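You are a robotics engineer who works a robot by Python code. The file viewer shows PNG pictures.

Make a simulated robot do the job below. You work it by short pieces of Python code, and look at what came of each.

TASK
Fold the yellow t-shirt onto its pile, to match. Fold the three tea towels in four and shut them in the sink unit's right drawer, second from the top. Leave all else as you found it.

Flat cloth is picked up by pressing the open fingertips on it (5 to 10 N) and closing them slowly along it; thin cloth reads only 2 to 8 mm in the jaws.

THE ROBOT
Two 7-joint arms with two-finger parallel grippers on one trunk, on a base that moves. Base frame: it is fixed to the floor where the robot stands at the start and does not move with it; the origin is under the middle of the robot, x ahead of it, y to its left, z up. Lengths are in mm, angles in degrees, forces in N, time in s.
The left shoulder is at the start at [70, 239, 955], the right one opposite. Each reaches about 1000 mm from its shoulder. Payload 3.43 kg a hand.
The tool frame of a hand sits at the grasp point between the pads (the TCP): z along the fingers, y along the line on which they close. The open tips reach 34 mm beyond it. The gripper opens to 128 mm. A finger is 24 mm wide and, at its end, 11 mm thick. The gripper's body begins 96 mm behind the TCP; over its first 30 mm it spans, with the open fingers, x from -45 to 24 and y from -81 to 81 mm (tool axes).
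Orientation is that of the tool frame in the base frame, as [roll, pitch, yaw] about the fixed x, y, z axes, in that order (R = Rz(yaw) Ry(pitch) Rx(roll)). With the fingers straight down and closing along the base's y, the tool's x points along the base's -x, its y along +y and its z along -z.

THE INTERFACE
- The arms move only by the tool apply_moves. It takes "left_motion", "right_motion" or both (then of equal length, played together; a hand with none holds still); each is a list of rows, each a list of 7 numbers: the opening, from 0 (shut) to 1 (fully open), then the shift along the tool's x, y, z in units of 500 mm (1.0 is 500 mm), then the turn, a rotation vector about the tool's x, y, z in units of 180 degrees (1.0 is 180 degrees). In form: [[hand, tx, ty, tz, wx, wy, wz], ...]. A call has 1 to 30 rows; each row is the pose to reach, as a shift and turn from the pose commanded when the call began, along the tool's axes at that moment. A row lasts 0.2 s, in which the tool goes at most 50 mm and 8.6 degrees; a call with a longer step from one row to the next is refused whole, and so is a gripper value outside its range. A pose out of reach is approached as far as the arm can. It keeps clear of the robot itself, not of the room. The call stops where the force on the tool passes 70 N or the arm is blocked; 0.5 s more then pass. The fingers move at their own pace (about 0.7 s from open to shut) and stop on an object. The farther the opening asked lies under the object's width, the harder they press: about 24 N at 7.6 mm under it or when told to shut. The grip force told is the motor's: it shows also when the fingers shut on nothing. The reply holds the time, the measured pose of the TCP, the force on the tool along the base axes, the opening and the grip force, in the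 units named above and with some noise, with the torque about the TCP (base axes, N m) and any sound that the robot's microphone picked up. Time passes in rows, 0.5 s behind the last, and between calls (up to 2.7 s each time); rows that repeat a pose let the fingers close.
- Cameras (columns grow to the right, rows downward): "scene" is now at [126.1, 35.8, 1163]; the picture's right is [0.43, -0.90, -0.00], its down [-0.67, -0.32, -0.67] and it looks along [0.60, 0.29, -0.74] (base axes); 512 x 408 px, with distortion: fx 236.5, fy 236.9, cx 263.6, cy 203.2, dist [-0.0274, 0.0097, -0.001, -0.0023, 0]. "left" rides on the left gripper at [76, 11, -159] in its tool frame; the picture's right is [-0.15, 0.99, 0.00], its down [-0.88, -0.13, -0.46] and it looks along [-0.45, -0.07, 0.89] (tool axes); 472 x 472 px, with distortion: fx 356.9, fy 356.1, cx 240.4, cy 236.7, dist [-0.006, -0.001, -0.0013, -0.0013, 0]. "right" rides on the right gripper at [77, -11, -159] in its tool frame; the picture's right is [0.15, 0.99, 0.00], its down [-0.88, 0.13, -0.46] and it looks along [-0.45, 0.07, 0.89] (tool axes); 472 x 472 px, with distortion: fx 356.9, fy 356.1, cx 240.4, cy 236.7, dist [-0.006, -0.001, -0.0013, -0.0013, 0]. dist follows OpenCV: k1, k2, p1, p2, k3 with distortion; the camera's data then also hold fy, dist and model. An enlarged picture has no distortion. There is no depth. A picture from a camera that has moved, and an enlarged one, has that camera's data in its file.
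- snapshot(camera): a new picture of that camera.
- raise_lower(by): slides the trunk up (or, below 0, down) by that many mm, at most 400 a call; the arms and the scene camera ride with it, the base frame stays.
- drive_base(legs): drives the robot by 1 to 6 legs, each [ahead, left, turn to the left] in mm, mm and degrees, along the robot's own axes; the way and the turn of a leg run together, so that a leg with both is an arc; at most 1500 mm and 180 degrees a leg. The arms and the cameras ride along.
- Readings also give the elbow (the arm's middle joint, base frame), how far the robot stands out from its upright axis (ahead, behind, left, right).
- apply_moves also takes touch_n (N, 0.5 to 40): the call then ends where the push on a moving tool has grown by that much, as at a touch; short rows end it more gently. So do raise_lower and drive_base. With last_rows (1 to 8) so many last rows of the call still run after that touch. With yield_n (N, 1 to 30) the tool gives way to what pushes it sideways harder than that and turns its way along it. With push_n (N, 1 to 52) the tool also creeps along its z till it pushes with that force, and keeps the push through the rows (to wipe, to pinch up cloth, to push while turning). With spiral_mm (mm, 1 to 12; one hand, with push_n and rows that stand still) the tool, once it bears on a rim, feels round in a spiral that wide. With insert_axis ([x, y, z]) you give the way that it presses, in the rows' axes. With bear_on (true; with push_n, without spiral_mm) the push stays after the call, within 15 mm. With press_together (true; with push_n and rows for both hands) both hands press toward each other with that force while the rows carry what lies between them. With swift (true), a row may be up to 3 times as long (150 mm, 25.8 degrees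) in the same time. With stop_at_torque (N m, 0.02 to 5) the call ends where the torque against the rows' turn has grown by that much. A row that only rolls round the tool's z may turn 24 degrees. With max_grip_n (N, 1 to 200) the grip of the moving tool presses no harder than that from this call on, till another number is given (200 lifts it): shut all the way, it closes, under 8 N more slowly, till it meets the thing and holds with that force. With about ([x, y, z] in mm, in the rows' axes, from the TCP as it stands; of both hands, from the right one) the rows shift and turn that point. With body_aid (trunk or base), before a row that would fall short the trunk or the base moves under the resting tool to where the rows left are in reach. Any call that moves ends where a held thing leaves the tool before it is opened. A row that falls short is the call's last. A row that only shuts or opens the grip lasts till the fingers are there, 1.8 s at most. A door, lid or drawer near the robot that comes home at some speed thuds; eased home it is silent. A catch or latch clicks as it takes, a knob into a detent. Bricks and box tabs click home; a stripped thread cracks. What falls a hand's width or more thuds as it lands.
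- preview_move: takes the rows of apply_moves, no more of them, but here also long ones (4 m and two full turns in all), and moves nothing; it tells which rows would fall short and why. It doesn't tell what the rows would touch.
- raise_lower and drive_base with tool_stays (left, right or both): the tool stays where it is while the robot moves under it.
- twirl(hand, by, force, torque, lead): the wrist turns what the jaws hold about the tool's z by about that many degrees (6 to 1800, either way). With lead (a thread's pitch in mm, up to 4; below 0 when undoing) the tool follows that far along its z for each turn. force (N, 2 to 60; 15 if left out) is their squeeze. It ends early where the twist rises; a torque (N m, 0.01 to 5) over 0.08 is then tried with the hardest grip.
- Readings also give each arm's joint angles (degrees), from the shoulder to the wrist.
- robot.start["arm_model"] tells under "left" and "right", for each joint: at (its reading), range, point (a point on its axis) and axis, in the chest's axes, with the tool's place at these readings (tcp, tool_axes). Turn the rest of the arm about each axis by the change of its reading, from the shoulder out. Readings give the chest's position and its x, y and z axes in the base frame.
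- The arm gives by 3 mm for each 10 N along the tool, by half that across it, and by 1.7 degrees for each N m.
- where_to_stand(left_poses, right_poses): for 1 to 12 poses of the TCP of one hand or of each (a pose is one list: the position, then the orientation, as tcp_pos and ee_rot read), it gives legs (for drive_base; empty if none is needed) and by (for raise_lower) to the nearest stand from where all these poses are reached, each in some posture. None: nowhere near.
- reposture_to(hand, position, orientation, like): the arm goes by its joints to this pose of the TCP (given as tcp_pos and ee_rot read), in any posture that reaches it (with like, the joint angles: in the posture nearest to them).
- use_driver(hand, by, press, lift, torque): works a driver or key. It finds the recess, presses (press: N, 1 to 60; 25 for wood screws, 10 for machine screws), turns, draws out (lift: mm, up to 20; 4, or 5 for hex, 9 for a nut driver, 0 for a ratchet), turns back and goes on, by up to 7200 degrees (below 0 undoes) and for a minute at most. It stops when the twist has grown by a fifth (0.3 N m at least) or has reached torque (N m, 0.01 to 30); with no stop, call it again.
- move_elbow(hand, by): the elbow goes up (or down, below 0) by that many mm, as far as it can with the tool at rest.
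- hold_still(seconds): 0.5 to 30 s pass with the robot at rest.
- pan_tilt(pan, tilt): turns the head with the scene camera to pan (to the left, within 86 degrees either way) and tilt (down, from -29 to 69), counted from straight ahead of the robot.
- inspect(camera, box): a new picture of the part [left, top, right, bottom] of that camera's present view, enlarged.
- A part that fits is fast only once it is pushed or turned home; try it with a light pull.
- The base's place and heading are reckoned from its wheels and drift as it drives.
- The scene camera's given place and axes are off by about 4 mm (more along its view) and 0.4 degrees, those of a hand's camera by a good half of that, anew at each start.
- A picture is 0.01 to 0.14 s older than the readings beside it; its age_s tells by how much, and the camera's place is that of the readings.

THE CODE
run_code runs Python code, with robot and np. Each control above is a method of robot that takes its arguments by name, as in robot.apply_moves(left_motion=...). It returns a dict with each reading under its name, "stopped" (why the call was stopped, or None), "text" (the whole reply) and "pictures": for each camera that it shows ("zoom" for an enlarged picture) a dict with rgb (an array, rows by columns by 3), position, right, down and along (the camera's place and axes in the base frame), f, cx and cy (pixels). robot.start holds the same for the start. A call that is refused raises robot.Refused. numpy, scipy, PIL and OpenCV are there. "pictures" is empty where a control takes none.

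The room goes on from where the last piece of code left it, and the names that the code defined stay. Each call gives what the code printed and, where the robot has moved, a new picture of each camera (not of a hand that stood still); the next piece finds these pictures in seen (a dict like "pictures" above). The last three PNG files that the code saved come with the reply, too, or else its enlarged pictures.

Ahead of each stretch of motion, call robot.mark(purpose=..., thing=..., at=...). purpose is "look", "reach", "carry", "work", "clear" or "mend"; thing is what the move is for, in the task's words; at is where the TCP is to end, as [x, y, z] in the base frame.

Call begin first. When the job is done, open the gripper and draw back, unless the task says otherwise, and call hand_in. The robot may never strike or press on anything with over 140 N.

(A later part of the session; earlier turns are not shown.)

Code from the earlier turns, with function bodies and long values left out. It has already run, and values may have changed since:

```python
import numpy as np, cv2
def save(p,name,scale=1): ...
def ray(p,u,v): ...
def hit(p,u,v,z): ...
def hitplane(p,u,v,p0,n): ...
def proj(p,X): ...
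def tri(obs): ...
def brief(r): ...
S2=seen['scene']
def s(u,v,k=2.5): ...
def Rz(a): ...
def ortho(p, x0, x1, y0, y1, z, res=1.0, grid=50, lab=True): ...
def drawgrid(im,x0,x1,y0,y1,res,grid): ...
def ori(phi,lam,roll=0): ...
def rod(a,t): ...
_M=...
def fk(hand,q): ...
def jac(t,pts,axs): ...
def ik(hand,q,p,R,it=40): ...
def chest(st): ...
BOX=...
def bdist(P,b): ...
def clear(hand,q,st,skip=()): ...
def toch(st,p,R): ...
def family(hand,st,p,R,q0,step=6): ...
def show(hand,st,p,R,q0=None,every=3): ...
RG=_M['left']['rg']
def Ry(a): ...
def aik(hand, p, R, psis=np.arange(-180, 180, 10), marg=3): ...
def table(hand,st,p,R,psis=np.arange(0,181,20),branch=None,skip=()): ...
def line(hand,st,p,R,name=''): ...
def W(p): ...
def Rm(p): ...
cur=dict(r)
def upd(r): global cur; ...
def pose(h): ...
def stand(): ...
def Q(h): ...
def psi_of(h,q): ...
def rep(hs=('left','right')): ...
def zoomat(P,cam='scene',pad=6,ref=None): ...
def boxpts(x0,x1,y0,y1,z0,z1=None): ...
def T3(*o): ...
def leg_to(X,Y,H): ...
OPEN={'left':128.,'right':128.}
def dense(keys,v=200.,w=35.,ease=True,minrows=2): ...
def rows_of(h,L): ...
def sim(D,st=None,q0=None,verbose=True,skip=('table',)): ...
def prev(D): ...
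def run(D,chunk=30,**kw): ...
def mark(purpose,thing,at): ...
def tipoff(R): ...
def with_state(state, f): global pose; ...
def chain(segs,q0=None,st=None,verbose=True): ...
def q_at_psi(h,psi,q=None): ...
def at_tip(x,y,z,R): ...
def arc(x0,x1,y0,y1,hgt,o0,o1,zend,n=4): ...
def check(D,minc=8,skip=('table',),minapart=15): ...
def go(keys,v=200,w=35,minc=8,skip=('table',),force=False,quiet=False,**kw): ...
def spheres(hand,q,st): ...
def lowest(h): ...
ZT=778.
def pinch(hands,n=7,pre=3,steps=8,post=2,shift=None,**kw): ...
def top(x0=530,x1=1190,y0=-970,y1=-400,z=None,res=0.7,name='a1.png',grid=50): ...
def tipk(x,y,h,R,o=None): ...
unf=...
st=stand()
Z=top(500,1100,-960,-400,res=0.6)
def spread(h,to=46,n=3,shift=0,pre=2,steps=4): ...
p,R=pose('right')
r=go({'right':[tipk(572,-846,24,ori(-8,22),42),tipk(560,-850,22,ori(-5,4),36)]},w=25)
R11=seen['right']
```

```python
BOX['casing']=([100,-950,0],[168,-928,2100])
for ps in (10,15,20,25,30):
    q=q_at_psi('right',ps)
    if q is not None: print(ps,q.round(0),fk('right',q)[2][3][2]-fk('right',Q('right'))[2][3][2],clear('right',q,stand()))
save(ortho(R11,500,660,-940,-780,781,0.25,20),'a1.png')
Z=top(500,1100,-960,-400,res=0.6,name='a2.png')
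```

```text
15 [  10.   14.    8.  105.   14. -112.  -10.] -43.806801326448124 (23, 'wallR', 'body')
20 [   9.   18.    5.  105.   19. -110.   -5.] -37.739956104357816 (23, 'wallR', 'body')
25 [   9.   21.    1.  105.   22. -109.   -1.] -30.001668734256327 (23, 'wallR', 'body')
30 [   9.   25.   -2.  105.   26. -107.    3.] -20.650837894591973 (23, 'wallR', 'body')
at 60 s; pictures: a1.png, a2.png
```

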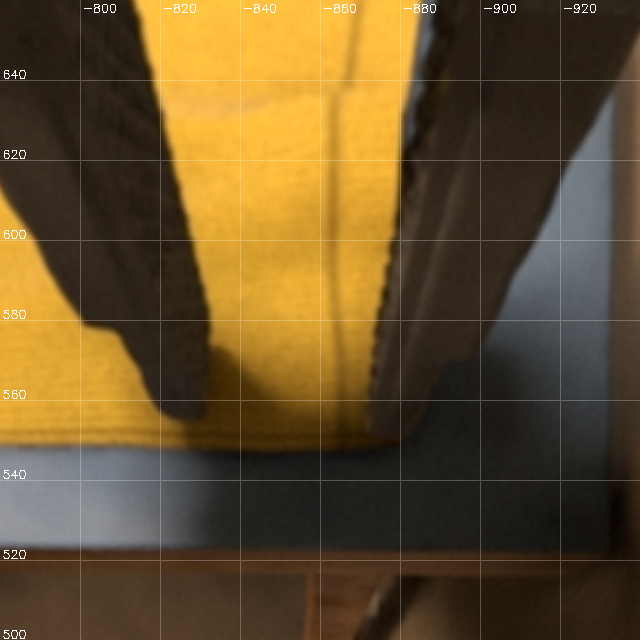

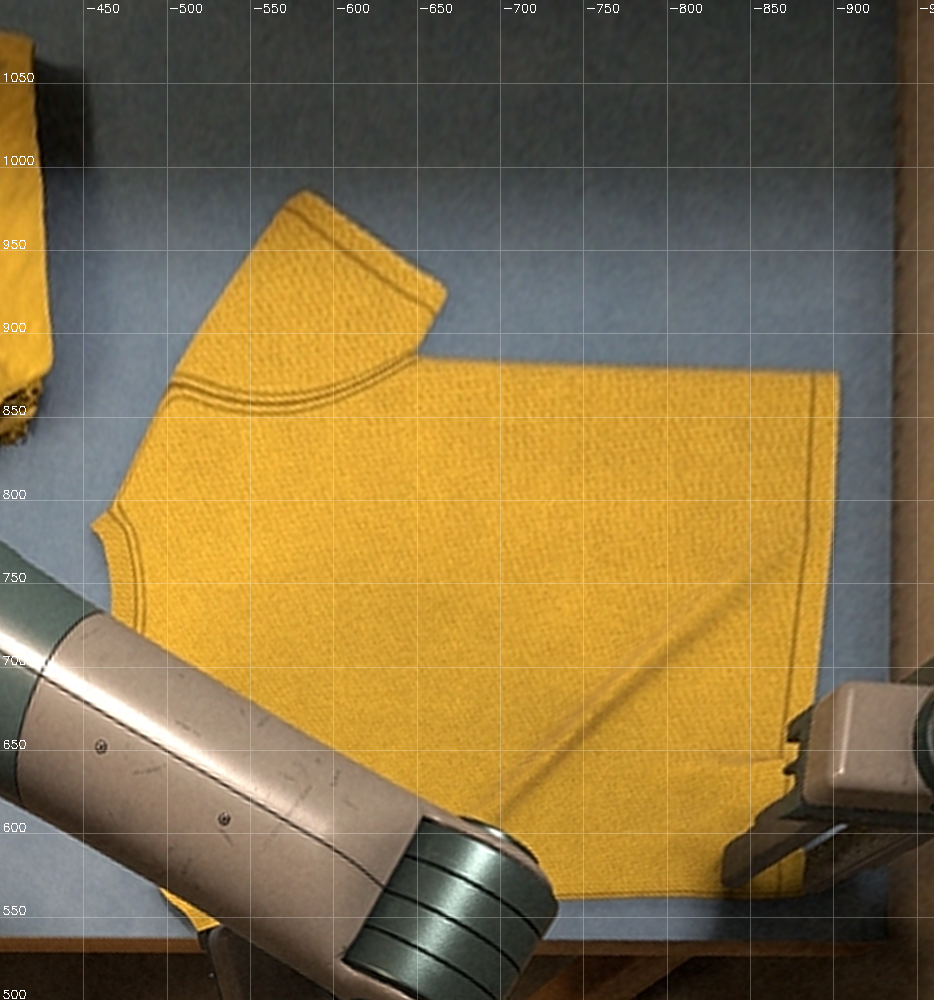

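```python
SOFF=np.array([-13.,0,0])
mark('mend','the yellow t-shirt',(547,-851,816))
r=upd(robot.move_elbow(hand='right',by=-25))
Rv=ori(-4,3)
r=go({'right':[tipk(549,-851,12,Rv,36),tipk(549,-851,4.5,Rv,36)]},v=60)
r=pinch(('right',),pre=3,steps=4,post=1)
```

```text
right rows 4 err 0.1 clear (23, 'wallR', 'body', 0) table (138, 3) psi 29..30 end 30 lim 8 q [   8.   24.   -2.  103.   25. -106.    1.]
 arms apart (140, 0)
  >> ["right joints allow a turn about the tool's z of: [130.0, -210.0]"]
t 62.0 stopped None stand [ 130.7 -384.4  -10.1 1355.4]
 r p [ 547.5 -850.9  816.9] z [0.05, -0.01, -1.0] y [0.08, 1.0, -0.01] F [ 0.1 -1.3 -0.2] w 35.9 g 0.1
    q [   8.   24.   -2.  104.   25. -106.    1.] psi 30 clear (22, 'wallR', 'body')
[]
t 64.5 stopped None stand [ 130.2 -383.7  -10.1 1355.4]
 r p [ 548.  -850.8  815.5] z [0.06, -0.0, -1.0] y [0.07, 1.0, 0.0] F [ 0.9 -1.   7.5] w 2.7 g 16.8
    q [   7.   24.   -2.  103.   26. -105.    1.] psi 30 clear (22, 'wallR', 'body')
[array([ 540. , -850.2,  781. ])]
at 65 s; pictures: scene, right
```

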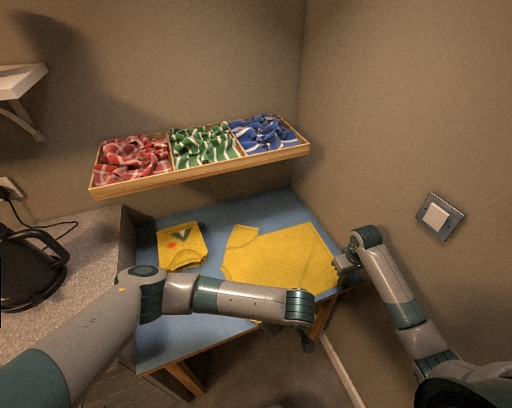

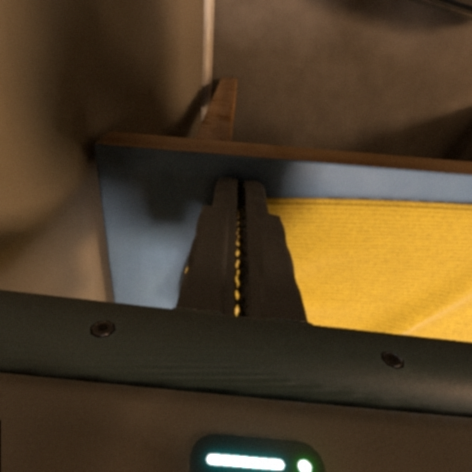

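```python
f2={'left':[tipk(520,-556,25,ori(16,18)),tipk(555,-556,75,ori(10,12)),tipk(620,-556,95,ori(0,5)),tipk(668,-556,65,ori(-6,-2)),tipk(680,-556,32,ori(-8,-6))],
    'right':[tipk(538,-852,12,ori(-4,4)),tipk(562,-854,45,ori(-4,2)),tipk(605,-856,56,ori(-4,-2)),tipk(632,-858,40,ori(-4,-6)),tipk(640,-858,22,ori(-4,-9))]}
mark('work','the yellow t-shirt',f2['right'][-1][0])
r=go(f2,v=120,w=22,minc=5)
Z=top(540,1000,-950,-420,res=0.55); save(Z,'a2.png',2)
```

```text
left rows 14 err 0.1 clear (118, 'shelf', 'wrist', 13) table (150, 0) psi 73..80 end 80 lim 17 q [ 64.   2. -93.  67.  73. -79.  69.]
right rows 14 err 0.0 clear (13, 'wallR', 'body', 12) table (139, 0) psi 29..33 end 32 lim 2 q [  30.   24.  -15.   76.   29. -110.    2.]
 arms apart (142, 1)
  >> ["left joints allow a turn about the tool's z of: [300.0, -80.0]", "right joints allow a turn about the tool's z of: [170.0, -200.0]", 'the right forearm leant on something, up to 19 N', 'stops so far: 1', 'stopped in row 9 (right hand): the arm was blocked; the commanded pose is now the measured one']
STOPPED stopped in row 9 (right hand): the arm was blocked; the commanded pose is now the measured one
t 66.6 stopped stopped in row 9 (right hand): the arm was blocked; the commanded pose is now the measured one stand [ 131.2 -384.2  -10.1 1355.1]
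 l p [ 575.2 -557.8  899. ] z [0.16, 0.02, -0.99] y [-0.11, 0.99, 0.0] F [0.3 0.  0. ] w 3.8 g 23.7
    q [ 64.   3. -96. 100.  54. -92. 115.] psi 77 clear (195, 'shelf', 'elbow')
 r p [ 577.4 -852.5  858.9] z [-0.01, 0.0, -1.0] y [0.07, 1.0, 0.0] F [ 0.9 -1.4 -0.2] w 2.5 g 16.8
    q [  16.   31.  -11.  101.   35. -110.   10.] psi 37 clear (11, 'wallR', 'elbow')
at 67 s; pictures: scene, right, left, a1.png, a2.png
```

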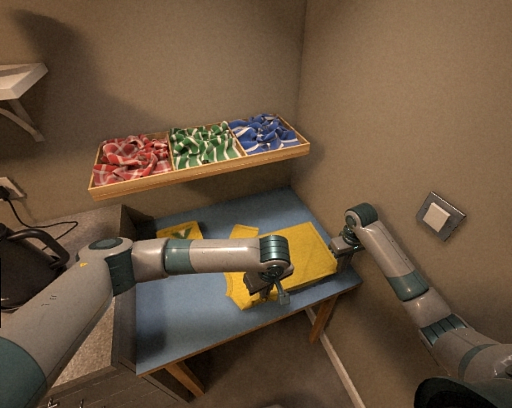

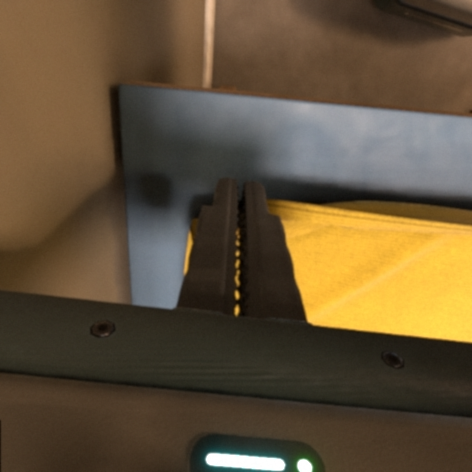

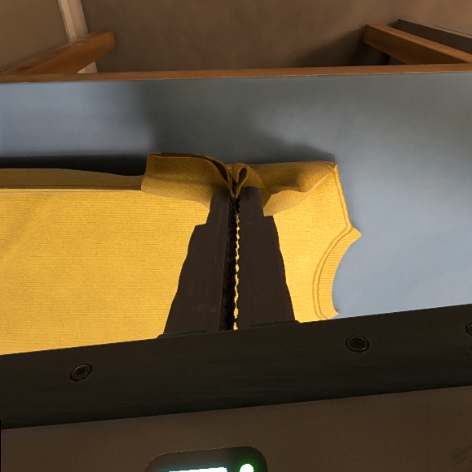

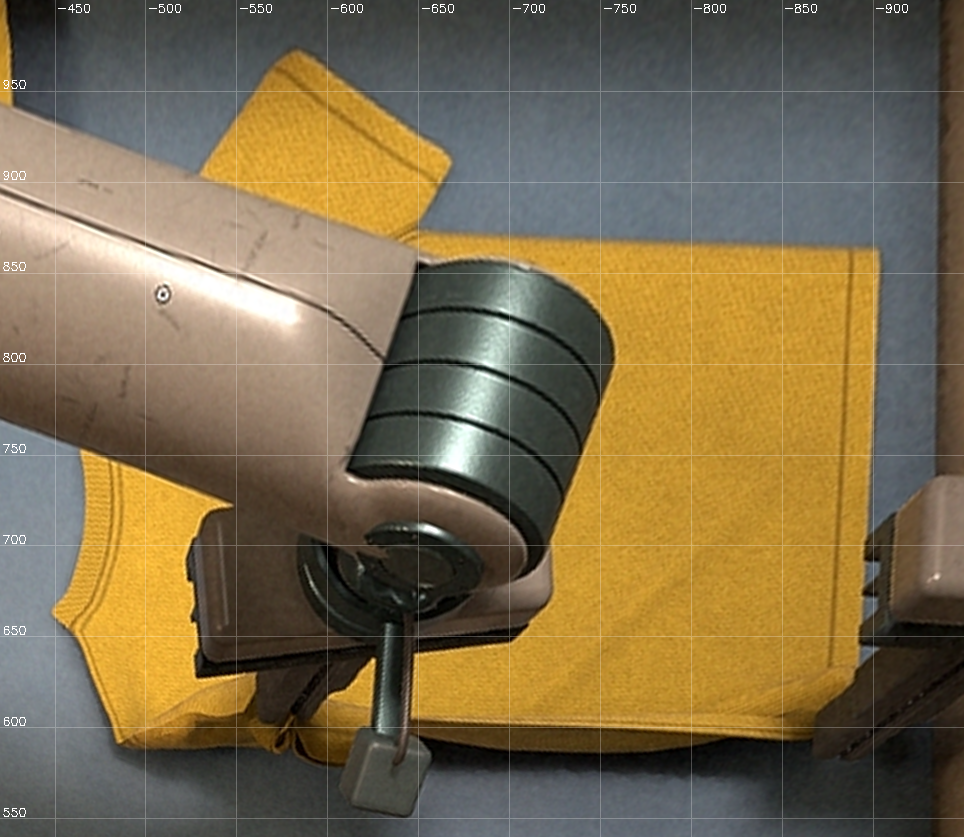

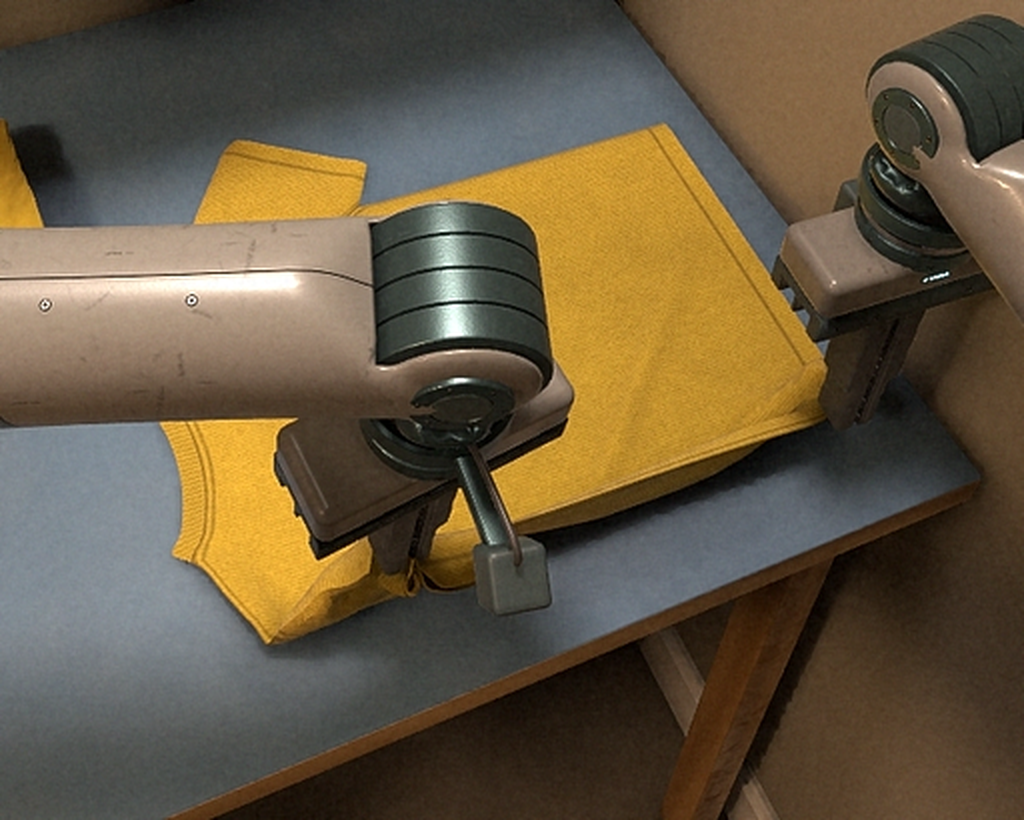

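```python
_M['left']['rg']=_M['left']['rg'].copy(); _M['right']['rg']=_M['right']['rg'].copy()
RG=RG.copy()
for h in _M: _M[h]['rg']=RG+np.array([4,-4])
def spheres(hand,q,st):
    c,Rc=chest(st); t,R,pts,axs=fk(hand,q); t=Rc@t+c; R=Rc@R; pts=pts@Rc.T+c
    S=[];n=[]
    for k in np.linspace(0,1,6): S.append([*(pts[1]+k*(pts[3]-pts[1])),80 if k<1 else 83]); n.append('upper' if k<1 else 'elbow')
    for k in np.linspace(0.2,1,5): S.append([*(pts[3]+k*(pts[5]-pts[3])),(70 if k<0.3 else 56) if k<1 else 64]); n.append('fore' if k<1 else 'wrist')
    sg=11 if hand=='left' else -11
    for v,r_,nm in [((0,0,-165),52,'flange'),((80,sg,-165),30,'cam'),((-30,56,-122),16,'body'),((-30,-56,-122),16,'body'),((10,56,-110),16,'body'),((10,-56,-110),16,'body')]:
        S.append([*(t+R@np.array(v)),r_]); n.append(nm)
    return np.array(S),n,pts
def simbase(st1,stay=('left','right'),n=10):
    st0=np.array(stand()); out={}
    for h in ('left','right'):
        q=Q(h); p,R=pose(h); L=[]
        for i in range(1,n+1):
            st=st0+(np.array(st1)-st0)*i/n
            if h in stay: q,e=ik(h,q,*toch(st,p,R))
            else: e=0
            L.append(clear(h,q,st,('table',)))
        print(h,'psi %.0f'%psi_of(h,q),q.round(0),'err %.1f'%(e*300),'first',L[0],'min',min(L),'last',L[-1],'elbow',spheres(h,q,st)[2][3].round(0)); out[h]=q
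    return out
print(Rm(cur['right_elbow']),spheres('right',Q('right'),stand())[2][3])
f2b={'left':[tipk(620,-556,95,ori(0,5)),tipk(668,-556,65,ori(-6,2)),tipk(680,-556,32,ori(-8,0))],
    'right':[tipk(605,-853,56,ori(-4,0)),tipk(632,-853,40,ori(-4,-2)),tipk(640,-853,22,ori(-4,-4))]}
for st1 in [(100,-330,-10,1355),(110,-320,-10,1400),(130,-300,-10,1400)]:
    print(st1); q0=simbase(st1); chain([f2b],q0,st1)
```

```text
[ 249.7 -864.8 1009. ] [ 251.7 -867.8 1008.9]
(100, -330, -10, 1355)
left psi 76 [ 64.  -3. -94.  86.  56. -89. 108.] err 0.1 first (184, 'shelf', 'elbow') min (184, 'shelf', 'elbow') last (191, 'counter', 'elbow') elbow [ 575. -229. 1171.]
right psi 40 [  22.   33.  -12.   90.   37. -106.    4.] err 0.1 first (-3, 'wallR', 'elbow') min (-3, 'wallR', 'elbow') last (20, 'wallR', 'body') elbow [ 247. -833. 1032.]
left rows 6 err 0.0 clear (142, 'shelf', 'wrist', 5) table (166, 5) psi 76..78 end 78 lim 17 q [ 64.  -6. -92.  56.  68. -77.  67.]
right rows 6 err 0.1 clear (19, 'wallR', 'body', 4) table (156, 5) psi 37..39 end 37 lim 9 q [  33.   28.  -18.   70.   33. -102.   -1.]
 arms apart (153, 0)
(110, -320, -10, 1400)
left psi 76 [ 61.  -5. -97.  81.  53. -85. 108.] err 0.1 first (185, 'shelf', 'elbow') min (185, 'shelf', 'elbow') last (213, 'counter', 'elbow') elbow [ 568. -232. 1192.]
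right psi 40 [  19.   32.  -11.   85.   35. -100.    1.] err 0.1 first (2, 'wallR', 'elbow') min (2, 'wallR', 'elbow') last (20, 'wallR', 'body') elbow [ 244. -816. 1066.]
left rows 6 err 0.1 clear (142, 'shelf', 'wrist', 5) table (166, 5) psi 76..78 end 77 lim 13 q [ 60. -10. -94.  48.  67. -72.  64.]
right rows 6 err 0.1 clear (19, 'wallR', 'body', 4) table (156, 5) psi 36..40 end 36 lim 15 q [ 31.  27. -17.  65.  31. -96.  -4.]
 arms apart (153, 0)
(130, -300, -10, 1400)
left psi 74 [ 60.  -8. -97.  80.  52. -86. 109.] err 0.1 first (184, 'shelf', 'elbow') min (184, 'shelf', 'elbow') last (210, 'counter', 'elbow') elbow [ 578. -232. 1190.]
right psi 42 [ 17.  35.  -9.  86.  36. -99.  -1.] err 0.1 first (3, 'wallR', 'elbow') min (3, 'wallR', 'elbow') last (20, 'wallR', 'body') elbow [ 245. -807. 1069.]
left rows 6 err 0.1 clear (142, 'shelf', 'wrist', 5) table (166, 5) psi 75..77 end 76 lim 11 q [ 60. -12. -94.  48.  66. -73.  66.]
right rows 6 err 0.1 clear (19, 'wallR', 'body', 4) table (156, 5) psi 38..42 end 38 lim 15 q [ 29.  29. -15.  67.  32. -96.  -5.]
 arms apart (153, 0)
at 67 s; pictures: none, as the robot has not moved
```

```python
mark('mend','the yellow t-shirt',pose('right')[0])
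r=upd(robot.drive_base(legs=[leg_to(105,-322,-10.1)],tool_stays='both')); print(r['text'][-300:]); rep()
r=upd(robot.raise_lower(by=45,tool_stays='both')); rep()
```

```text
travel left (down, up): [-836.0, 104.0]
robot x, y, heading: [171.9, -291.6, 1.9]
stands out: [600.0, 300.0, 300.0, 550.0]
chest position: [177.6, -295.9, 1355.0]
chest axes: [[0.9993, 0.0359, -0.0036], [-0.0359, 0.9994, 0.0017], [0.0036, -0.0016, 1.0]]
head pan, tilt: [-11.9, 42.0]
stops so far: 1
t 69.0 stopped None stand [ 112.2 -326.4   -9.9 1355. ]
 l p [ 574.5 -556.8  898.2] z [0.16, 0.02, -0.99] y [-0.1, 0.99, 0.01] F [-0.4  0.2  0. ] w 3.8 g 23.6
    q [ 64.  -4. -94.  88.  55. -90. 110.] psi 75 clear (189, 'counter', 'elbow')
 r p [ 577.3 -851.6  858.4] z [-0.01, 0.0, -1.0] y [0.06, 1.0, -0.0] F [ 1.2 -1.2 -0.8] w 2.5 g 17.2
    q [  20.   34.  -10.   92.   37. -106.    3.] psi 40 clear (20, 'wallR', 'body')
t 70.4 stopped None stand [ 112.4 -326.7   -9.9 1400.1]
 l p [ 575.  -556.9  897.4] z [0.16, 0.02, -0.99] y [-0.1, 0.99, 0.01] F [-0.1  0.1 -0.1] w 3.8 g 24.0
    q [ 61.  -4. -97.  83.  52. -86. 108.] psi 75 clear (211, 'counter', 'elbow')
 r p [ 577.7 -852.2  858.2] z [-0.01, 0.0, -1.0] y [0.06, 1.0, -0.0] F [-0.4 -1.3 -0.7] w 2.5 g 16.7
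    q [  18.   32.  -11.   87.   34. -100.    1.] psi 40 clear (19, 'wallR', 'body')
at 70 s; pictures: scene
```

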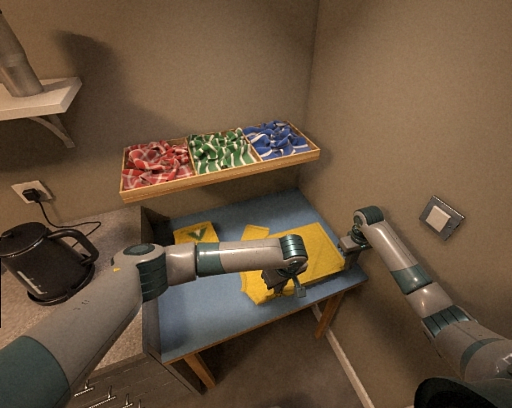

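```python
BOX['wallR']=([-2000,-2000,0],[3000,-944,3000])
def check(D,minc=8,skip=('table',)):
    st=stand(); ok=True
    for h in D:
        q=Q(h)
        for p,R,o in D[h]:
            q,n=ik(h,q,*toch(st,p,R)); S,nm,_=spheres(h,q,st)
            need=np.array([minc+17 if x in('elbow','upper') else minc for x in nm])
            for k,b in BOX.items():
                if k in skip: continue
                d=bdist(S[:,:3],b)-S[:,3]-need
                if d.min()<0: print('!!',h,k,nm[d.argmin()],round(d.min()+need[d.argmin()])); return False
            if n*300>6: print('!! reach',h,n*300); return False
    return ok
mark('work','the yellow t-shirt',f2b['right'][-1][0])
r=go(f2b,v=120,w=22)
Z=top(540,1000,-950,-420,res=0.55); save(Z,'a2.png',2)
```

```text
left rows 9 err 0.1 clear (142, 'shelf', 'wrist', 7) table (166, 8) psi 75..77 end 77 lim 15 q [ 60.  -8. -93.  50.  66. -73.  65.]
right rows 9 err 0.1 clear (16, 'wallR', 'body', 6) table (156, 8) psi 36..40 end 36 lim 15 q [ 31.  27. -17.  66.  31. -96.  -3.]
 arms apart (152, 0)
  >> ["left joints allow a turn about the tool's z of: [240.0, -110.0]", "right joints allow a turn about the tool's z of: [220.0, -180.0]", 'stops so far: 1']
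t 72.8 stopped None stand [ 113.2 -326.8   -9.9 1400.7]
 l p [ 680.  -556.1  844.4] z [0.0, 0.0, -1.0] y [0.14, 0.99, 0.0] F [-0.  -0.2  0.3] w 3.8 g 23.7
    q [ 60.  -8. -93.  51.  65. -73.  66.] psi 77 clear (142, 'shelf', 'wrist')
 r p [ 642.3 -852.9  834.1] z [-0.07, 0.0, -1.0] y [0.07, 1.0, -0.0] F [ 0.4 -1.5  0.1] w 2.5 g 17.3
    q [ 30.  27. -16.  67.  31. -96.  -3.] psi 37 clear (15, 'wallR', 'body')
at 73 s; pictures: scene, right, left, a1.png, a2.png
```

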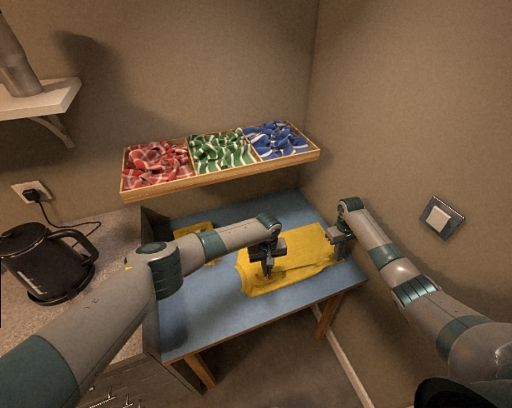

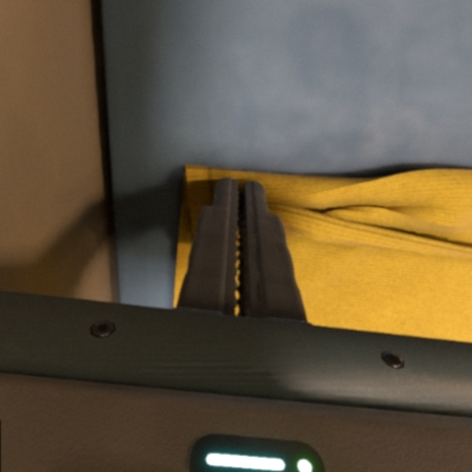

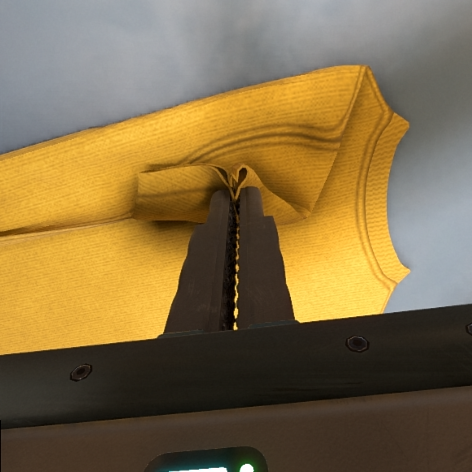

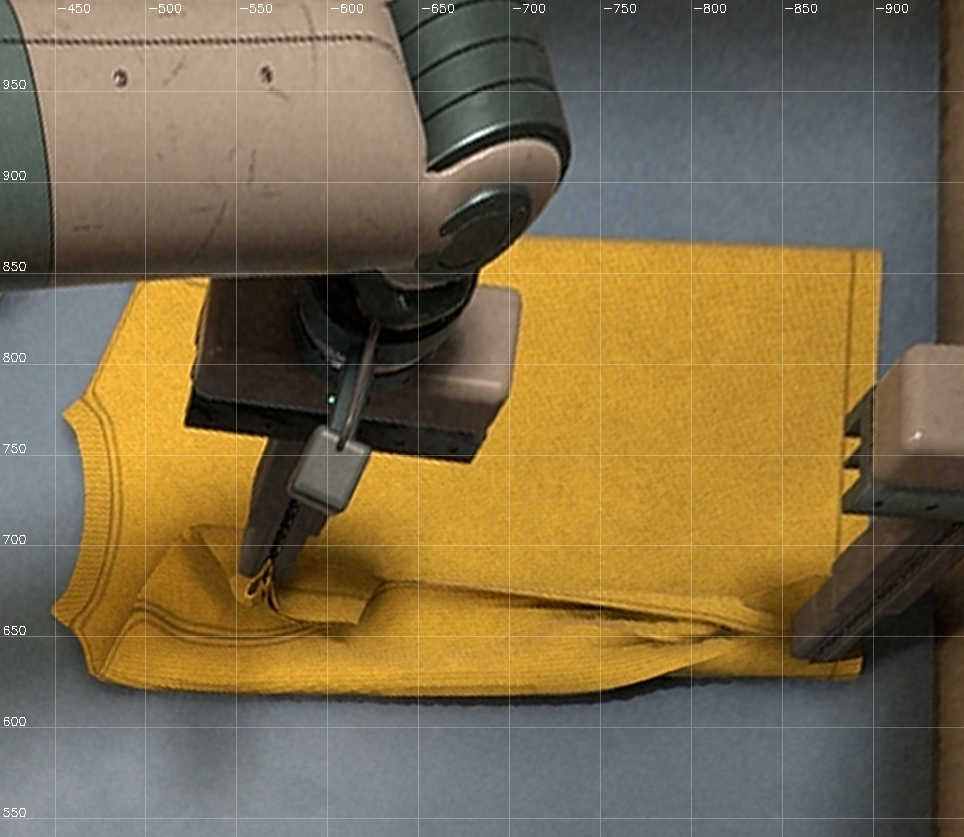

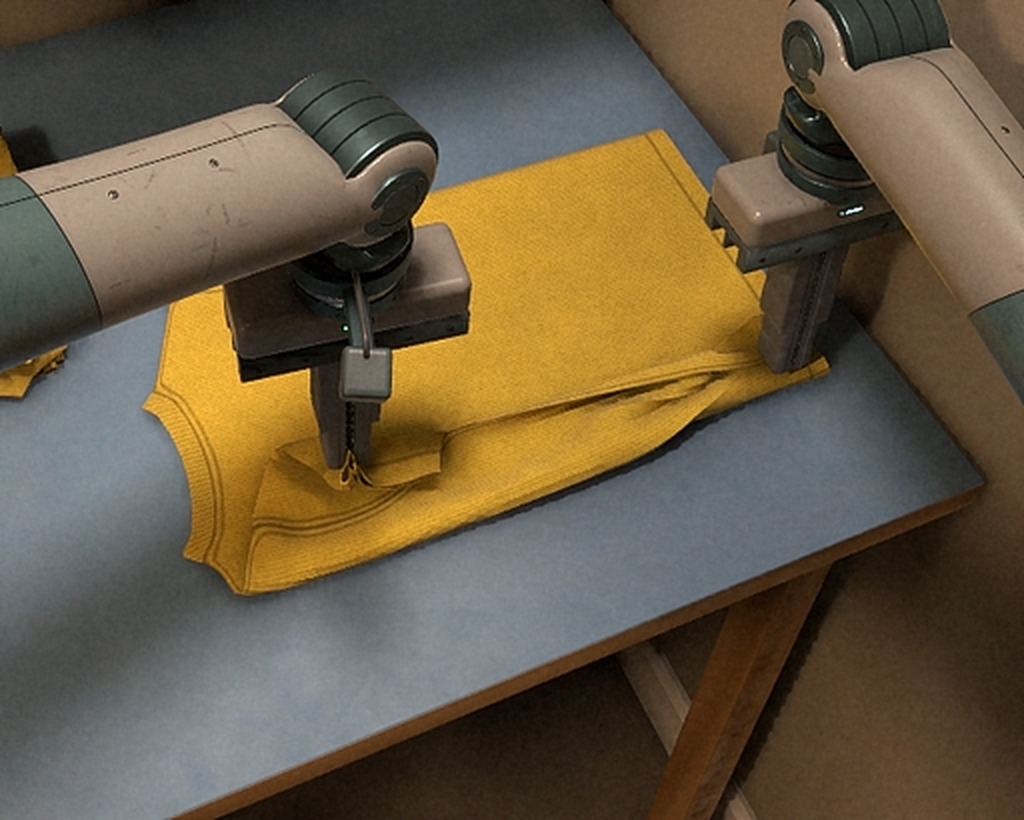

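```python
mark('work','the yellow t-shirt',(662,-853,826))
r=go({'left':[tipk(690,-556,20,ori(-8,0))],'right':[tipk(661,-854,15,ori(-4,-5))]},v=80)
mark('clear','the yellow t-shirt',(680,-845,900))
r=go({'left':[tipk(692,-556,20,ori(-8,0),50),tipk(705,-556,50,ori(-8,5),55),tipk(720,-545,95,ori(-8,20),55)],
      'right':[tipk(663,-854,15,ori(-4,-5),36),tipk(675,-853,40,ori(-4,0),40),tipk(700,-845,80,ori(-8,15),40)]},v=120)
Z=top(540,1000,-950,-420,res=0.55); save(Z,'a2.png',2)
```

```text
left rows 3 err 0.1 clear (136, 'shelf', 'wrist', 2) table (154, 2) psi 76..77 end 76 lim 13 q [ 59. -10. -93.  45.  66. -71.  62.]
right rows 3 err 0.1 clear (15, 'wallR', 'body', 1) table (149, 2) psi 35..36 end 35 lim 19 q [ 35.  25. -18.  58.  30. -94.  -5.]
 arms apart (153, 0)
  >> ["left joints allow a turn about the tool's z of: [230.0, -120.0]", "right joints allow a turn about the tool's z of: [220.0, -180.0]", 'stops so far: 1']
t 74.7 stopped None stand [ 113.2 -326.6   -9.9 1400.7]
 l p [ 690.  -555.1  832.7] z [0.01, -0.0, -1.0] y [0.14, 0.99, 0.0] F [-0.5 -0.4  0.4] w 3.8 g 23.6
    q [ 60. -10. -93.  47.  65. -72.  63.] psi 76 clear (137, 'shelf', 'wrist')
 r p [ 663.6 -854.3  826.7] z [-0.09, 0.0, -1.0] y [0.07, 1.0, -0.0] F [ 0.4 -1.5  0.6] w 2.5 g 16.8
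    q [ 35.  25. -18.  59.  30. -94.  -5.] psi 35 clear (14, 'wallR', 'body')
left rows 8 err 0.1 clear (133, 'shelf', 'wrist', 3) table (154, 1) psi 76..84 end 84 lim 13 q [ 66.  -1. -99.  74.  48. -74.  87.]
right rows 8 err 0.1 clear (15, 'wallR', 'body', 0) table (149, 0) psi 33..35 end 33 lim 21 q [ 26.  27. -12.  81.  29. -88.   4.]
 arms apart (154, 3)
  >> ["left joints allow a turn about the tool's z of: [270.0, -120.0]", "right joints allow a turn about the tool's z of: [250.0, -200.0]", 'stops so far: 1']
t 77.2 stopped None stand [ 113.1 -326.4   -9.9 1400.4]
 l p [ 708.9 -543.2  904.5] z [0.33, -0.05, -0.94] y [0.14, 0.99, -0.0] F [-0.2  0.  -0.7] w 54.6 g 0.1
    q [ 66.  -1. -99.  74.  48. -74.  87.] psi 83 clear (184, 'shelf', 'flange')
 r p [ 691.4 -843.6  891.1] z [0.25, -0.03, -0.97] y [0.14, 0.99, 0.0] F [ 1.3 -1.7 -0.1] w 39.7 g 0.2
    q [ 26.  28. -11.  82.  30. -88.   4.] psi 33 clear (27, 'wallR', 'body')
at 77 s; pictures: scene, right, left, a1.png, a2.png
```

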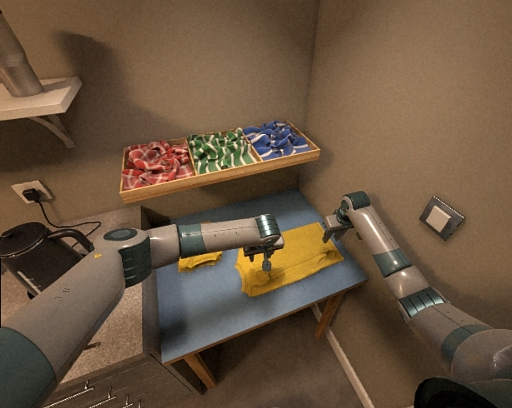

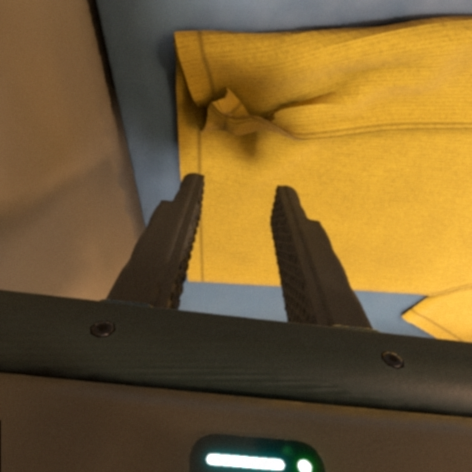

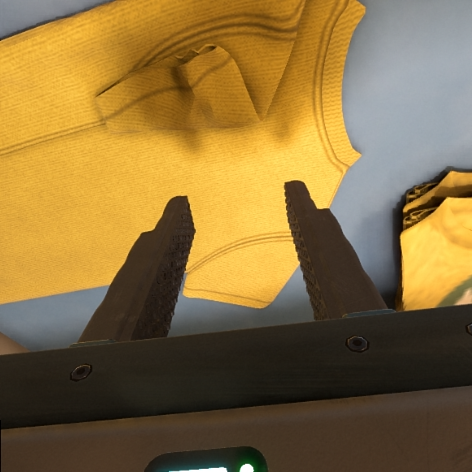

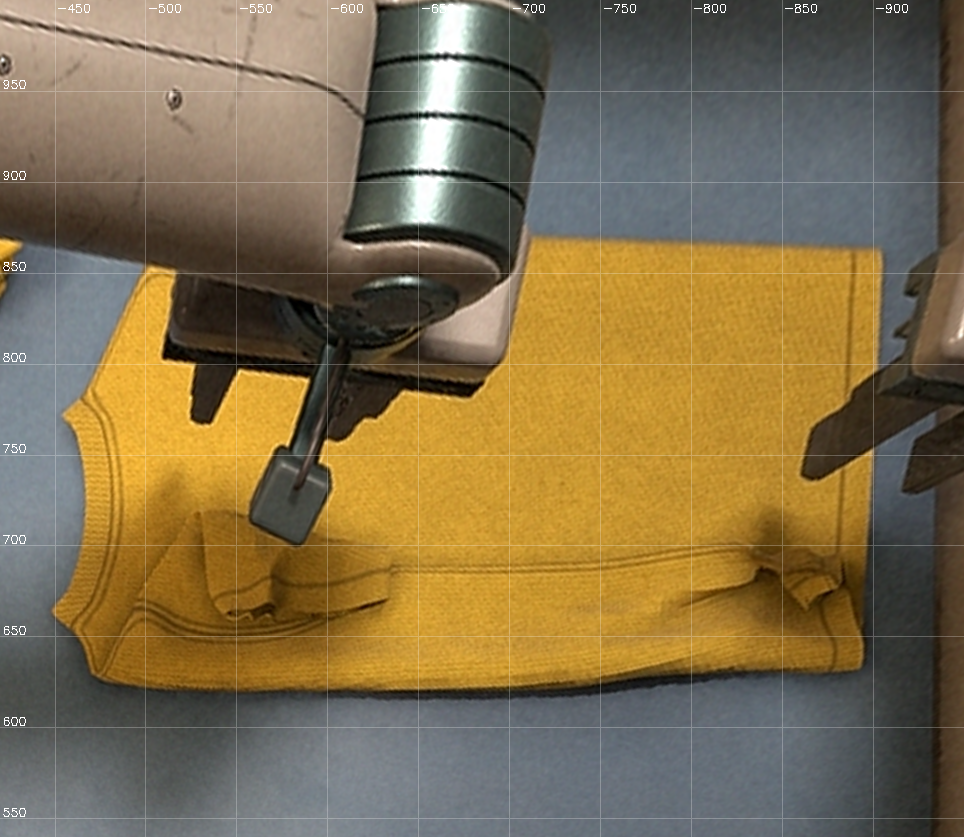

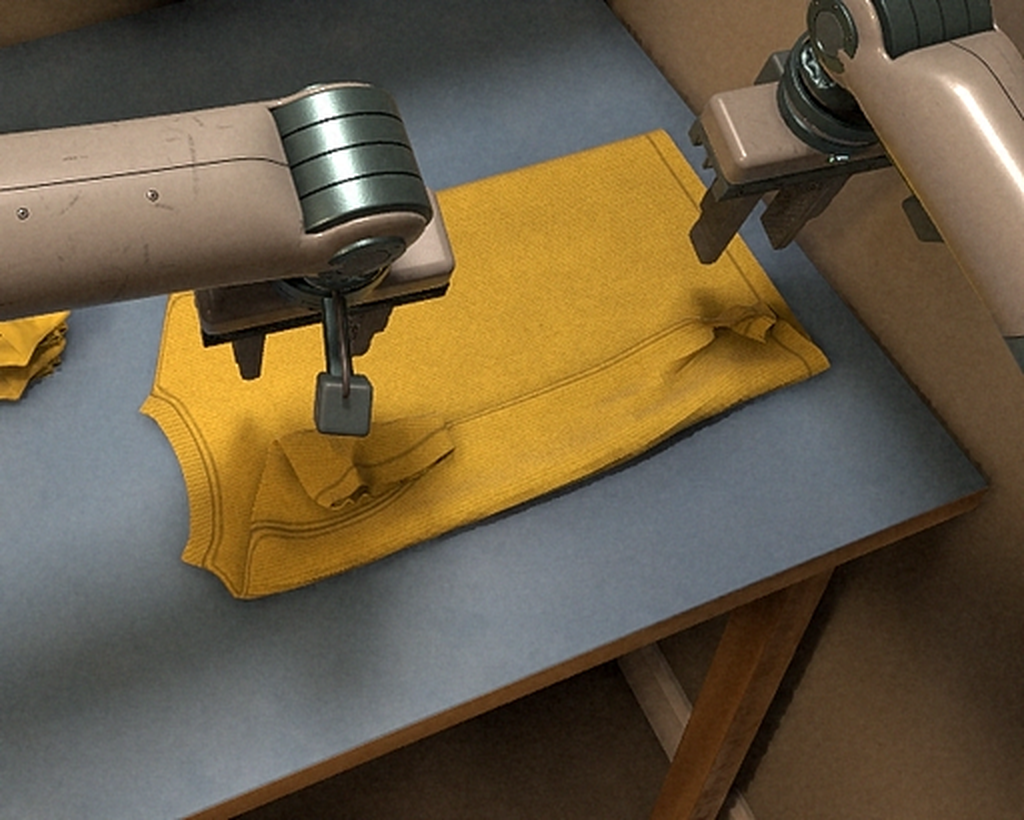

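```python
L12=seen['left'];R12=seen['right']
print('far sleeve',Rm(hit(L12,264,309,781)),Rm(hit(L12,184,296,781)),'far hem',Rm(hit(R12,186,283,781)),Rm(hit(R12,425,295,781)))
RLf=ori(-33,22); RRf=ori(-3,6)
app3={'left':[(at_tip(938,-590,ZT+22,RLf),RLf,46)],'right':[tipk(864,-857,18,RRf,36)]}
dn3={'left':[(at_tip(938,-590,ZT+4,RLf),RLf,0)],'right':[tipk(864,-857,3,RRf,0)]}
f3={'left':[tipk(925,-590,50,ori(-28,30)),tipk(860,-585,100,ori(-15,38)),tipk(790,-580,85,ori(0,42)),tipk(752,-578,32,ori(10,42))],
    'right':[tipk(856,-857,22,ori(-5,14)),tipk(825,-857,48,ori(-8,25)),tipk(790,-857,42,ori(-10,34)),tipk(775,-857,22,ori(-10,40))]}
for st1 in [(240,-350,-10,1320),(240,-330,-15,1320),(220,-320,-18,1300),(230,-300,-20,1340)]:
    print(st1); q0=simbase(st1,stay=())
    st0=stand(); c0,Rc0=chest(st0); c1,Rc1=chest(st1)
    state={h:(c1+Rc1@Rc0.T@(pose(h)[0]-c0),Rc1@Rc0.T@pose(h)[1],OPEN[h]) for h in ('left','right')}
    print({h:state[h][0].round() for h in state})
    with_state(state,lambda:chain([app3,dn3,f3],q0,st1))
```

```text
far sleeve [ 983.2 -584.   781. ] [ 920.7 -669.5  781. ] far hem [ 864.4 -904.4  781. ] [ 872.3 -652.4  781. ]
(240, -350, -10, 1320)
left psi 83 [ 66.  -1. -99.  74.  48. -74.  87.] err 0.0 first (172, 'shelf', 'wrist') min (71, 'shelf', 'elbow') last (71, 'shelf', 'elbow') elbow [ 724. -232. 1143.]
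right psi 33 [ 26.  28. -11.  82.  30. -88.   4.] err 0.0 first (25, 'wallR', 'body') min (3, 'wallR', 'body') last (3, 'wallR', 'body') elbow [ 424. -823.  991.]
{'left': array([ 836., -567.,  824.]), 'right': array([ 818., -868.,  811.])}
left rows 7 err 0.1 clear (18, 'shelf', 'fore', 6) table (136, 0) psi 84..87 end 87 lim 20 q [ 69.  -3. -98.  55.  60. -56.  45.]
right rows 7 err 0.1 clear (5, 'wallR', 'body', 0) table (127, 0) psi 32..33 end 32 lim 21 q [ 39.  24. -17.  67.  30. -94.  -2.]
 arms apart (145, 6)
left rows 4 err 0.1 clear (20, 'shelf', 'fore', 0) table (128, 3) psi 87..87 end 87 lim 19 q [ 67.  -4. -98.  52.  60. -54.  44.]
right rows 4 err 0.0 clear (14, 'wallR', 'body', 0) table (135, 3) psi 32..32 end 32 lim 21 q [ 38.  24. -17.  65.  30. -92.  -3.]
 arms apart (145, 3)
left rows 11 err 0.1 clear (32, 'shelf', 'fore', 0) table (102, 10) psi 75..89 end 75 lim 13 q [  56.  -10. -104.   84.   22. -102.  120.]
right rows 11 err 0.1 clear (15, 'wallR', 'body', 0) table (99, 10) psi 32..37 end 37 lim 23 q [  2.  29.  -2. 106.  23. -66.  10.]
 arms apart (92, 10)
(240, -330, -15, 1320)
left psi 83 [ 66.  -1. -99.  74.  48. -74.  87.] err 0.0 first (174, 'shelf', 'wrist') min (63, 'shelf', 'elbow') last (63, 'shelf', 'elbow') elbow [ 732. -255. 1143.]
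right psi 33 [ 26.  28. -11.  82.  30. -88.   4.] err 0.0 first (22, 'wallR', 'body') min (-24, 'wallR', 'body') last (-24, 'wallR', 'body') elbow [ 382. -817.  991.]
{'left': array([ 814., -598.,  824.]), 'right': array([ 770., -896.,  811.])}
left rows 6 err 0.0 clear (16, 'shelf', 'fore', 5) table (137, 0) psi 84..88 end 88 lim 22 q [ 69.   1. -98.  58.  59. -57.  49.]
right rows 6 err 0.1 clear (-20, 'wallR', 'body', 0) table (128, 0) psi 30..33 end 30 lim 24 q [ 44.  20. -21.  58.  29. -91.  -6.]
 arms apart (145, 5)
left rows 4 err 0.1 clear (18, 'shelf', 'fore', 0) table (128, 3) psi 88..88 end 88 lim 23 q [ 68.   0. -98.  55.  59. -55.  48.]
right rows 4 err 0.1 clear (14, 'wallR', 'body', 0) table (135, 3) psi 30..30 end 30 lim 24 q [ 44.  19. -21.  56.  29. -89.  -7.]
 arms apart (145, 3)
left rows 11 err 0.1 clear (28, 'shelf', 'fore', 0) table (102, 10) psi 75..90 end 75 lim 12 q [  57.   -8. -103.   83.   23. -103.  122.]
right rows 11 err 0.1 clear (15, 'wallR', 'body', 0) table (99, 10) psi 30..35 end 35 lim 26 q [  8.  27.  -6. 102.  25. -66.   6.]
 arms apart (92, 10)
(220, -320, -18, 1300)
left psi 83 [ 66.  -1. -99.  74.  48. -74.  87.] err 0.0 first (177, 'shelf', 'wrist') min (80, 'shelf', 'elbow') last (80, 'shelf', 'elbow') elbow [ 715. -271. 1123.]
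right psi 33 [ 26.  28. -11.  82.  30. -88.   4.] err 0.0 first (20, 'wallR', 'body') min (-40, 'wallR', 'body') last (-40, 'wallR', 'body') elbow [ 337. -814.  971.]
{'left': array([ 780., -618.,  804.]), 'right': array([ 720., -913.,  791.])}
left rows 7 err 0.1 clear (18, 'shelf', 'fore', 6) table (117, 0) psi 84..89 end 89 lim 23 q [ 71.   4. -96.  57.  61. -58.  48.]
right rows 7 err 0.0 clear (-36, 'wallR', 'body', 0) table (108, 0) psi 29..33 end 29 lim 24 q [ 52.  15. -23.  47.  28. -89.  -9.]
 arms apart (145, 6)
left rows 4 err 0.1 clear (20, 'shelf', 'fore', 0) table (128, 3) psi 89..89 end 89 lim 26 q [ 69.   3. -97.  55.  60. -56.  47.]
right rows 4 err 0.1 clear (14, 'wallR', 'body', 0) table (135, 3) psi 29..29 end 29 lim 27 q [ 52.  14. -23.  45.  28. -86. -10.]
 arms apart (145, 3)
left rows 11 err 0.1 clear (31, 'shelf', 'fore', 0) table (102, 10) psi 77..90 end 77 lim 11 q [  60.   -6. -101.   84.   26. -104.  123.]
right rows 11 err 0.1 clear (15, 'wallR', 'body', 0) table (99, 10) psi 29..32 end 32 lim 28 q [ 15.  25.  -9.  98.  25. -68.   5.]
 arms apart (92, 10)
(230, -300, -20, 1340)
left psi 83 [ 66.  -1. -99.  74.  48. -74.  87.] err 0.0 first (177, 'shelf', 'wrist') min (68, 'shelf', 'elbow') last (68, 'shelf', 'elbow') elbow [ 727. -268. 1163.]
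right psi 33 [ 26.  28. -11.  82.  30. -88.   4.] err 0.0 first (20, 'wallR', 'body') min (-36, 'wallR', 'body') last (-36, 'wallR', 'body') elbow [ 329. -798. 1011.]
{'left': array([ 779., -617.,  844.]), 'right': array([ 709., -910.,  831.])}
left rows 7 err 0.0 clear (15, 'shelf', 'fore', 6) table (146, 6) psi 84..89 end 89 lim 22 q [ 68.   2. -97.  52.  59. -54.  49.]
right rows 7 err 0.1 clear (-33, 'wallR', 'body', 0) table (147, 0) psi 28..33 end 28 lim 27 q [ 54.  12. -24.  35.  28. -80. -14.]
 arms apart (145, 6)
left rows 4 err 0.1 clear (17, 'shelf', 'fore', 0) table (128, 3) psi 88..89 end 88 lim 24 q [ 66.   1. -98.  49.  59. -53.  47.]
right rows 4 err 0.1 clear (14, 'wallR', 'body', 0) table (135, 3) psi 28..28 end 28 lim 29 q [ 54.  11. -24.  31.  27. -77. -15.]
 arms apart (145, 3)
left rows 11 err 0.1 clear (27, 'shelf', 'fore', 0) table (102, 10) psi 75..90 end 75 lim 14 q [  56.   -7. -102.   78.   23. -100.  123.]
right rows 11 err 0.1 clear (15, 'wallR', 'body', 0) table (99, 10) psi 28..32 end 32 lim 33 q [ 15.  25. -11.  91.  27. -61.   0.]
 arms apart (87, 10)
at 77 s; pictures: none, as the robot has not moved
```

```python
def plan_at(st1,segs,q0=None):
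    q0=q0 or simbase(st1,stay=()); c0,Rc0=chest(stand()); c1,Rc1=chest(st1)
    state={h:(c1+Rc1@Rc0.T@(pose(h)[0]-c0),Rc1@Rc0.T@pose(h)[1],OPEN[h]) for h in ('left','right')}
    print({h:state[h][0].round() for h in state})
    return with_state(state,lambda:chain(segs,q0,st1))
RLf=ori(-33,26)
app3={'left':[(at_tip(942,-590,ZT+24,RLf),RLf,46)],'right':[tipk(864,-857,18,RRf,36)]}
st1=(250,-330,-10,1345)
plan_at(st1,[app3,dn3,f3])
mark('reach','the yellow t-shirt',app3['right'][0][0])
r=upd(robot.drive_base(legs=[leg_to(*st1[:3])])); r=upd(robot.raise_lower(by=-55)); rep()
r=go(app3,minc=5)
```

```text
left psi 83 [ 66.  -1. -99.  74.  48. -74.  87.] err 0.0 first (171, 'shelf', 'wrist') min (61, 'shelf', 'elbow') last (61, 'shelf', 'elbow') elbow [ 734. -212. 1168.]
right psi 33 [ 26.  28. -11.  82.  30. -88.   4.] err 0.0 first (27, 'wallR', 'body') min (23, 'wallR', 'body') last (23, 'wallR', 'body') elbow [ 434. -803. 1016.]
{'left': array([ 846., -547.,  849.]), 'right': array([ 828., -848.,  836.])}
left rows 7 err 0.1 clear (26, 'shelf', 'fore', 6) table (143, 6) psi 84..88 end 88 lim 18 q [  66.   -5. -100.   53.   54.  -51.   50.]
right rows 7 err 0.1 clear (14, 'wallR', 'body', 6) table (150, 5) psi 33..33 end 33 lim 24 q [ 37.  25. -17.  64.  30. -91.  -5.]
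 arms apart (151, 6)
left rows 4 err 0.1 clear (26, 'shelf', 'fore', 0) table (128, 3) psi 86..88 end 86 lim 15 q [ 65.  -8. -99.  45.  60. -52.  43.]
right rows 4 err 0.1 clear (14, 'wallR', 'body', 0) table (135, 3) psi 33..33 end 33 lim 25 q [ 37.  25. -17.  61.  30. -89.  -5.]
 arms apart (145, 3)
left rows 11 err 0.1 clear (31, 'shelf', 'fore', 0) table (102, 10) psi 74..89 end 74 lim 9 q [  54.  -14. -106.   77.   21.  -99.  121.]
right rows 11 err 0.1 clear (15, 'wallR', 'body', 0) table (99, 10) psi 33..39 end 39 lim 27 q [ -0.  29.  -0. 103.  25. -61.   7.]
 arms apart (92, 10)
t 80.8 stopped None stand [ 256.2 -335.2   -9.8 1345.6]
 l p [ 851.8 -550.6  850.9] z [0.33, -0.05, -0.94] y [0.14, 0.99, -0.0] F [-0.2 -0.1  0.3] w 54.6 g 0.0
    q [ 66.  -1. -98.  74.  48. -74.  87.] psi 83 clear (56, 'shelf', 'elbow')
 r p [ 835.2 -849.5  836.6] z [0.26, -0.03, -0.97] y [0.13, 0.99, 0.0] F [ 0.1 -2.1  0.6] w 39.7 g 0.0
    q [ 26.  28. -11.  82.  30. -88.   4.] psi 33 clear (21, 'wallR', 'body')
left rows 7 err 0.1 clear (25, 'shelf', 'fore', 6) table (143, 6) psi 83..88 end 88 lim 19 q [  66.   -4. -100.   56.   53.  -52.   52.]
right rows 7 err 0.1 clear (14, 'wallR', 'body', 6) table (150, 5) psi 33..33 end 33 lim 23 q [ 36.  26. -16.  66.  30. -92.  -4.]
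 arms apart (151, 6)
  >> ["left joints allow a turn about the tool's z of: [230.0, -150.0]", "right joints allow a turn about the tool's z of: [230.0, -180.0]", 'stops so far: 1']
t 82.9 stopped None stand [ 256.5 -335.2   -9.8 1345.2]
 l p [ 937.  -587.1  836.1] z [0.37, -0.24, -0.9] y [0.54, 0.84, 0.0] F [-0.5  0.2 -0.1] w 46.6 g 0.1
    q [  67.   -4. -100.   56.   53.  -53.   52.] psi 88 clear (22, 'shelf', 'fore')
 r p [ 861.1 -856.9  829.5] z [0.1, -0.01, -0.99] y [0.05, 1.0, -0.0] F [ 0.5 -1.3 -0.1] w 36.5 g 0.1
    q [ 36.  26. -16.  67.  30. -92.  -3.] psi 33 clear (13, 'wallR', 'body')
at 83 s; pictures: scene, right, left
```

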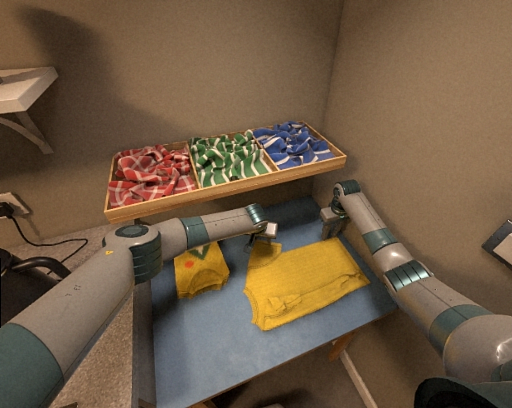

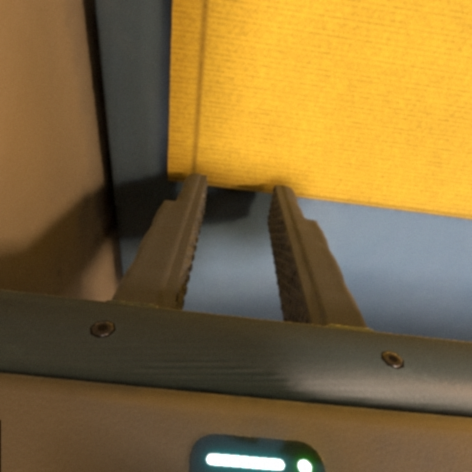

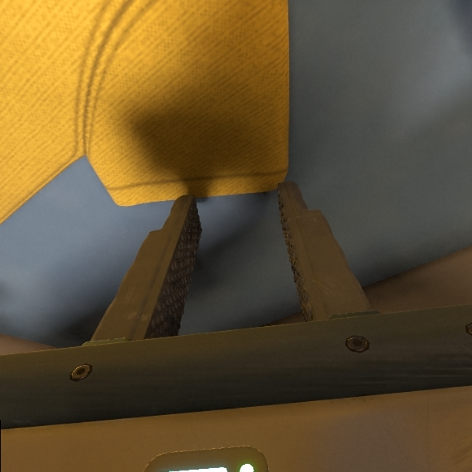

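```python
L13=seen['left'];R13=seen['right']
print('hem',Rm(hit(R13,167,180,782)),Rm(hit(R13,460,214,782)),'table edge',Rm(hit(R13,108,180,778)))
print('sleeve',Rm(hit(L13,284,188,783)),Rm(hit(L13,119,206,783)),Rm(hit(L13,289,30,783)),'armpit',Rm(hit(L13,85,156,783)))
Z=top(540,1000,-950,-420,res=0.55)
```

```text
hem [ 861.7 -902.4  782. ] [ 866.5 -718.4  782. ] table edge [ 867.3 -939.5  778. ]
sleeve [ 977.8 -580.3  783. ] [ 914.5 -669.1  783. ] [ 899.4 -522.8  783. ] armpit [ 877.2 -647.2  783. ]
at 83 s; pictures: a1.png
```

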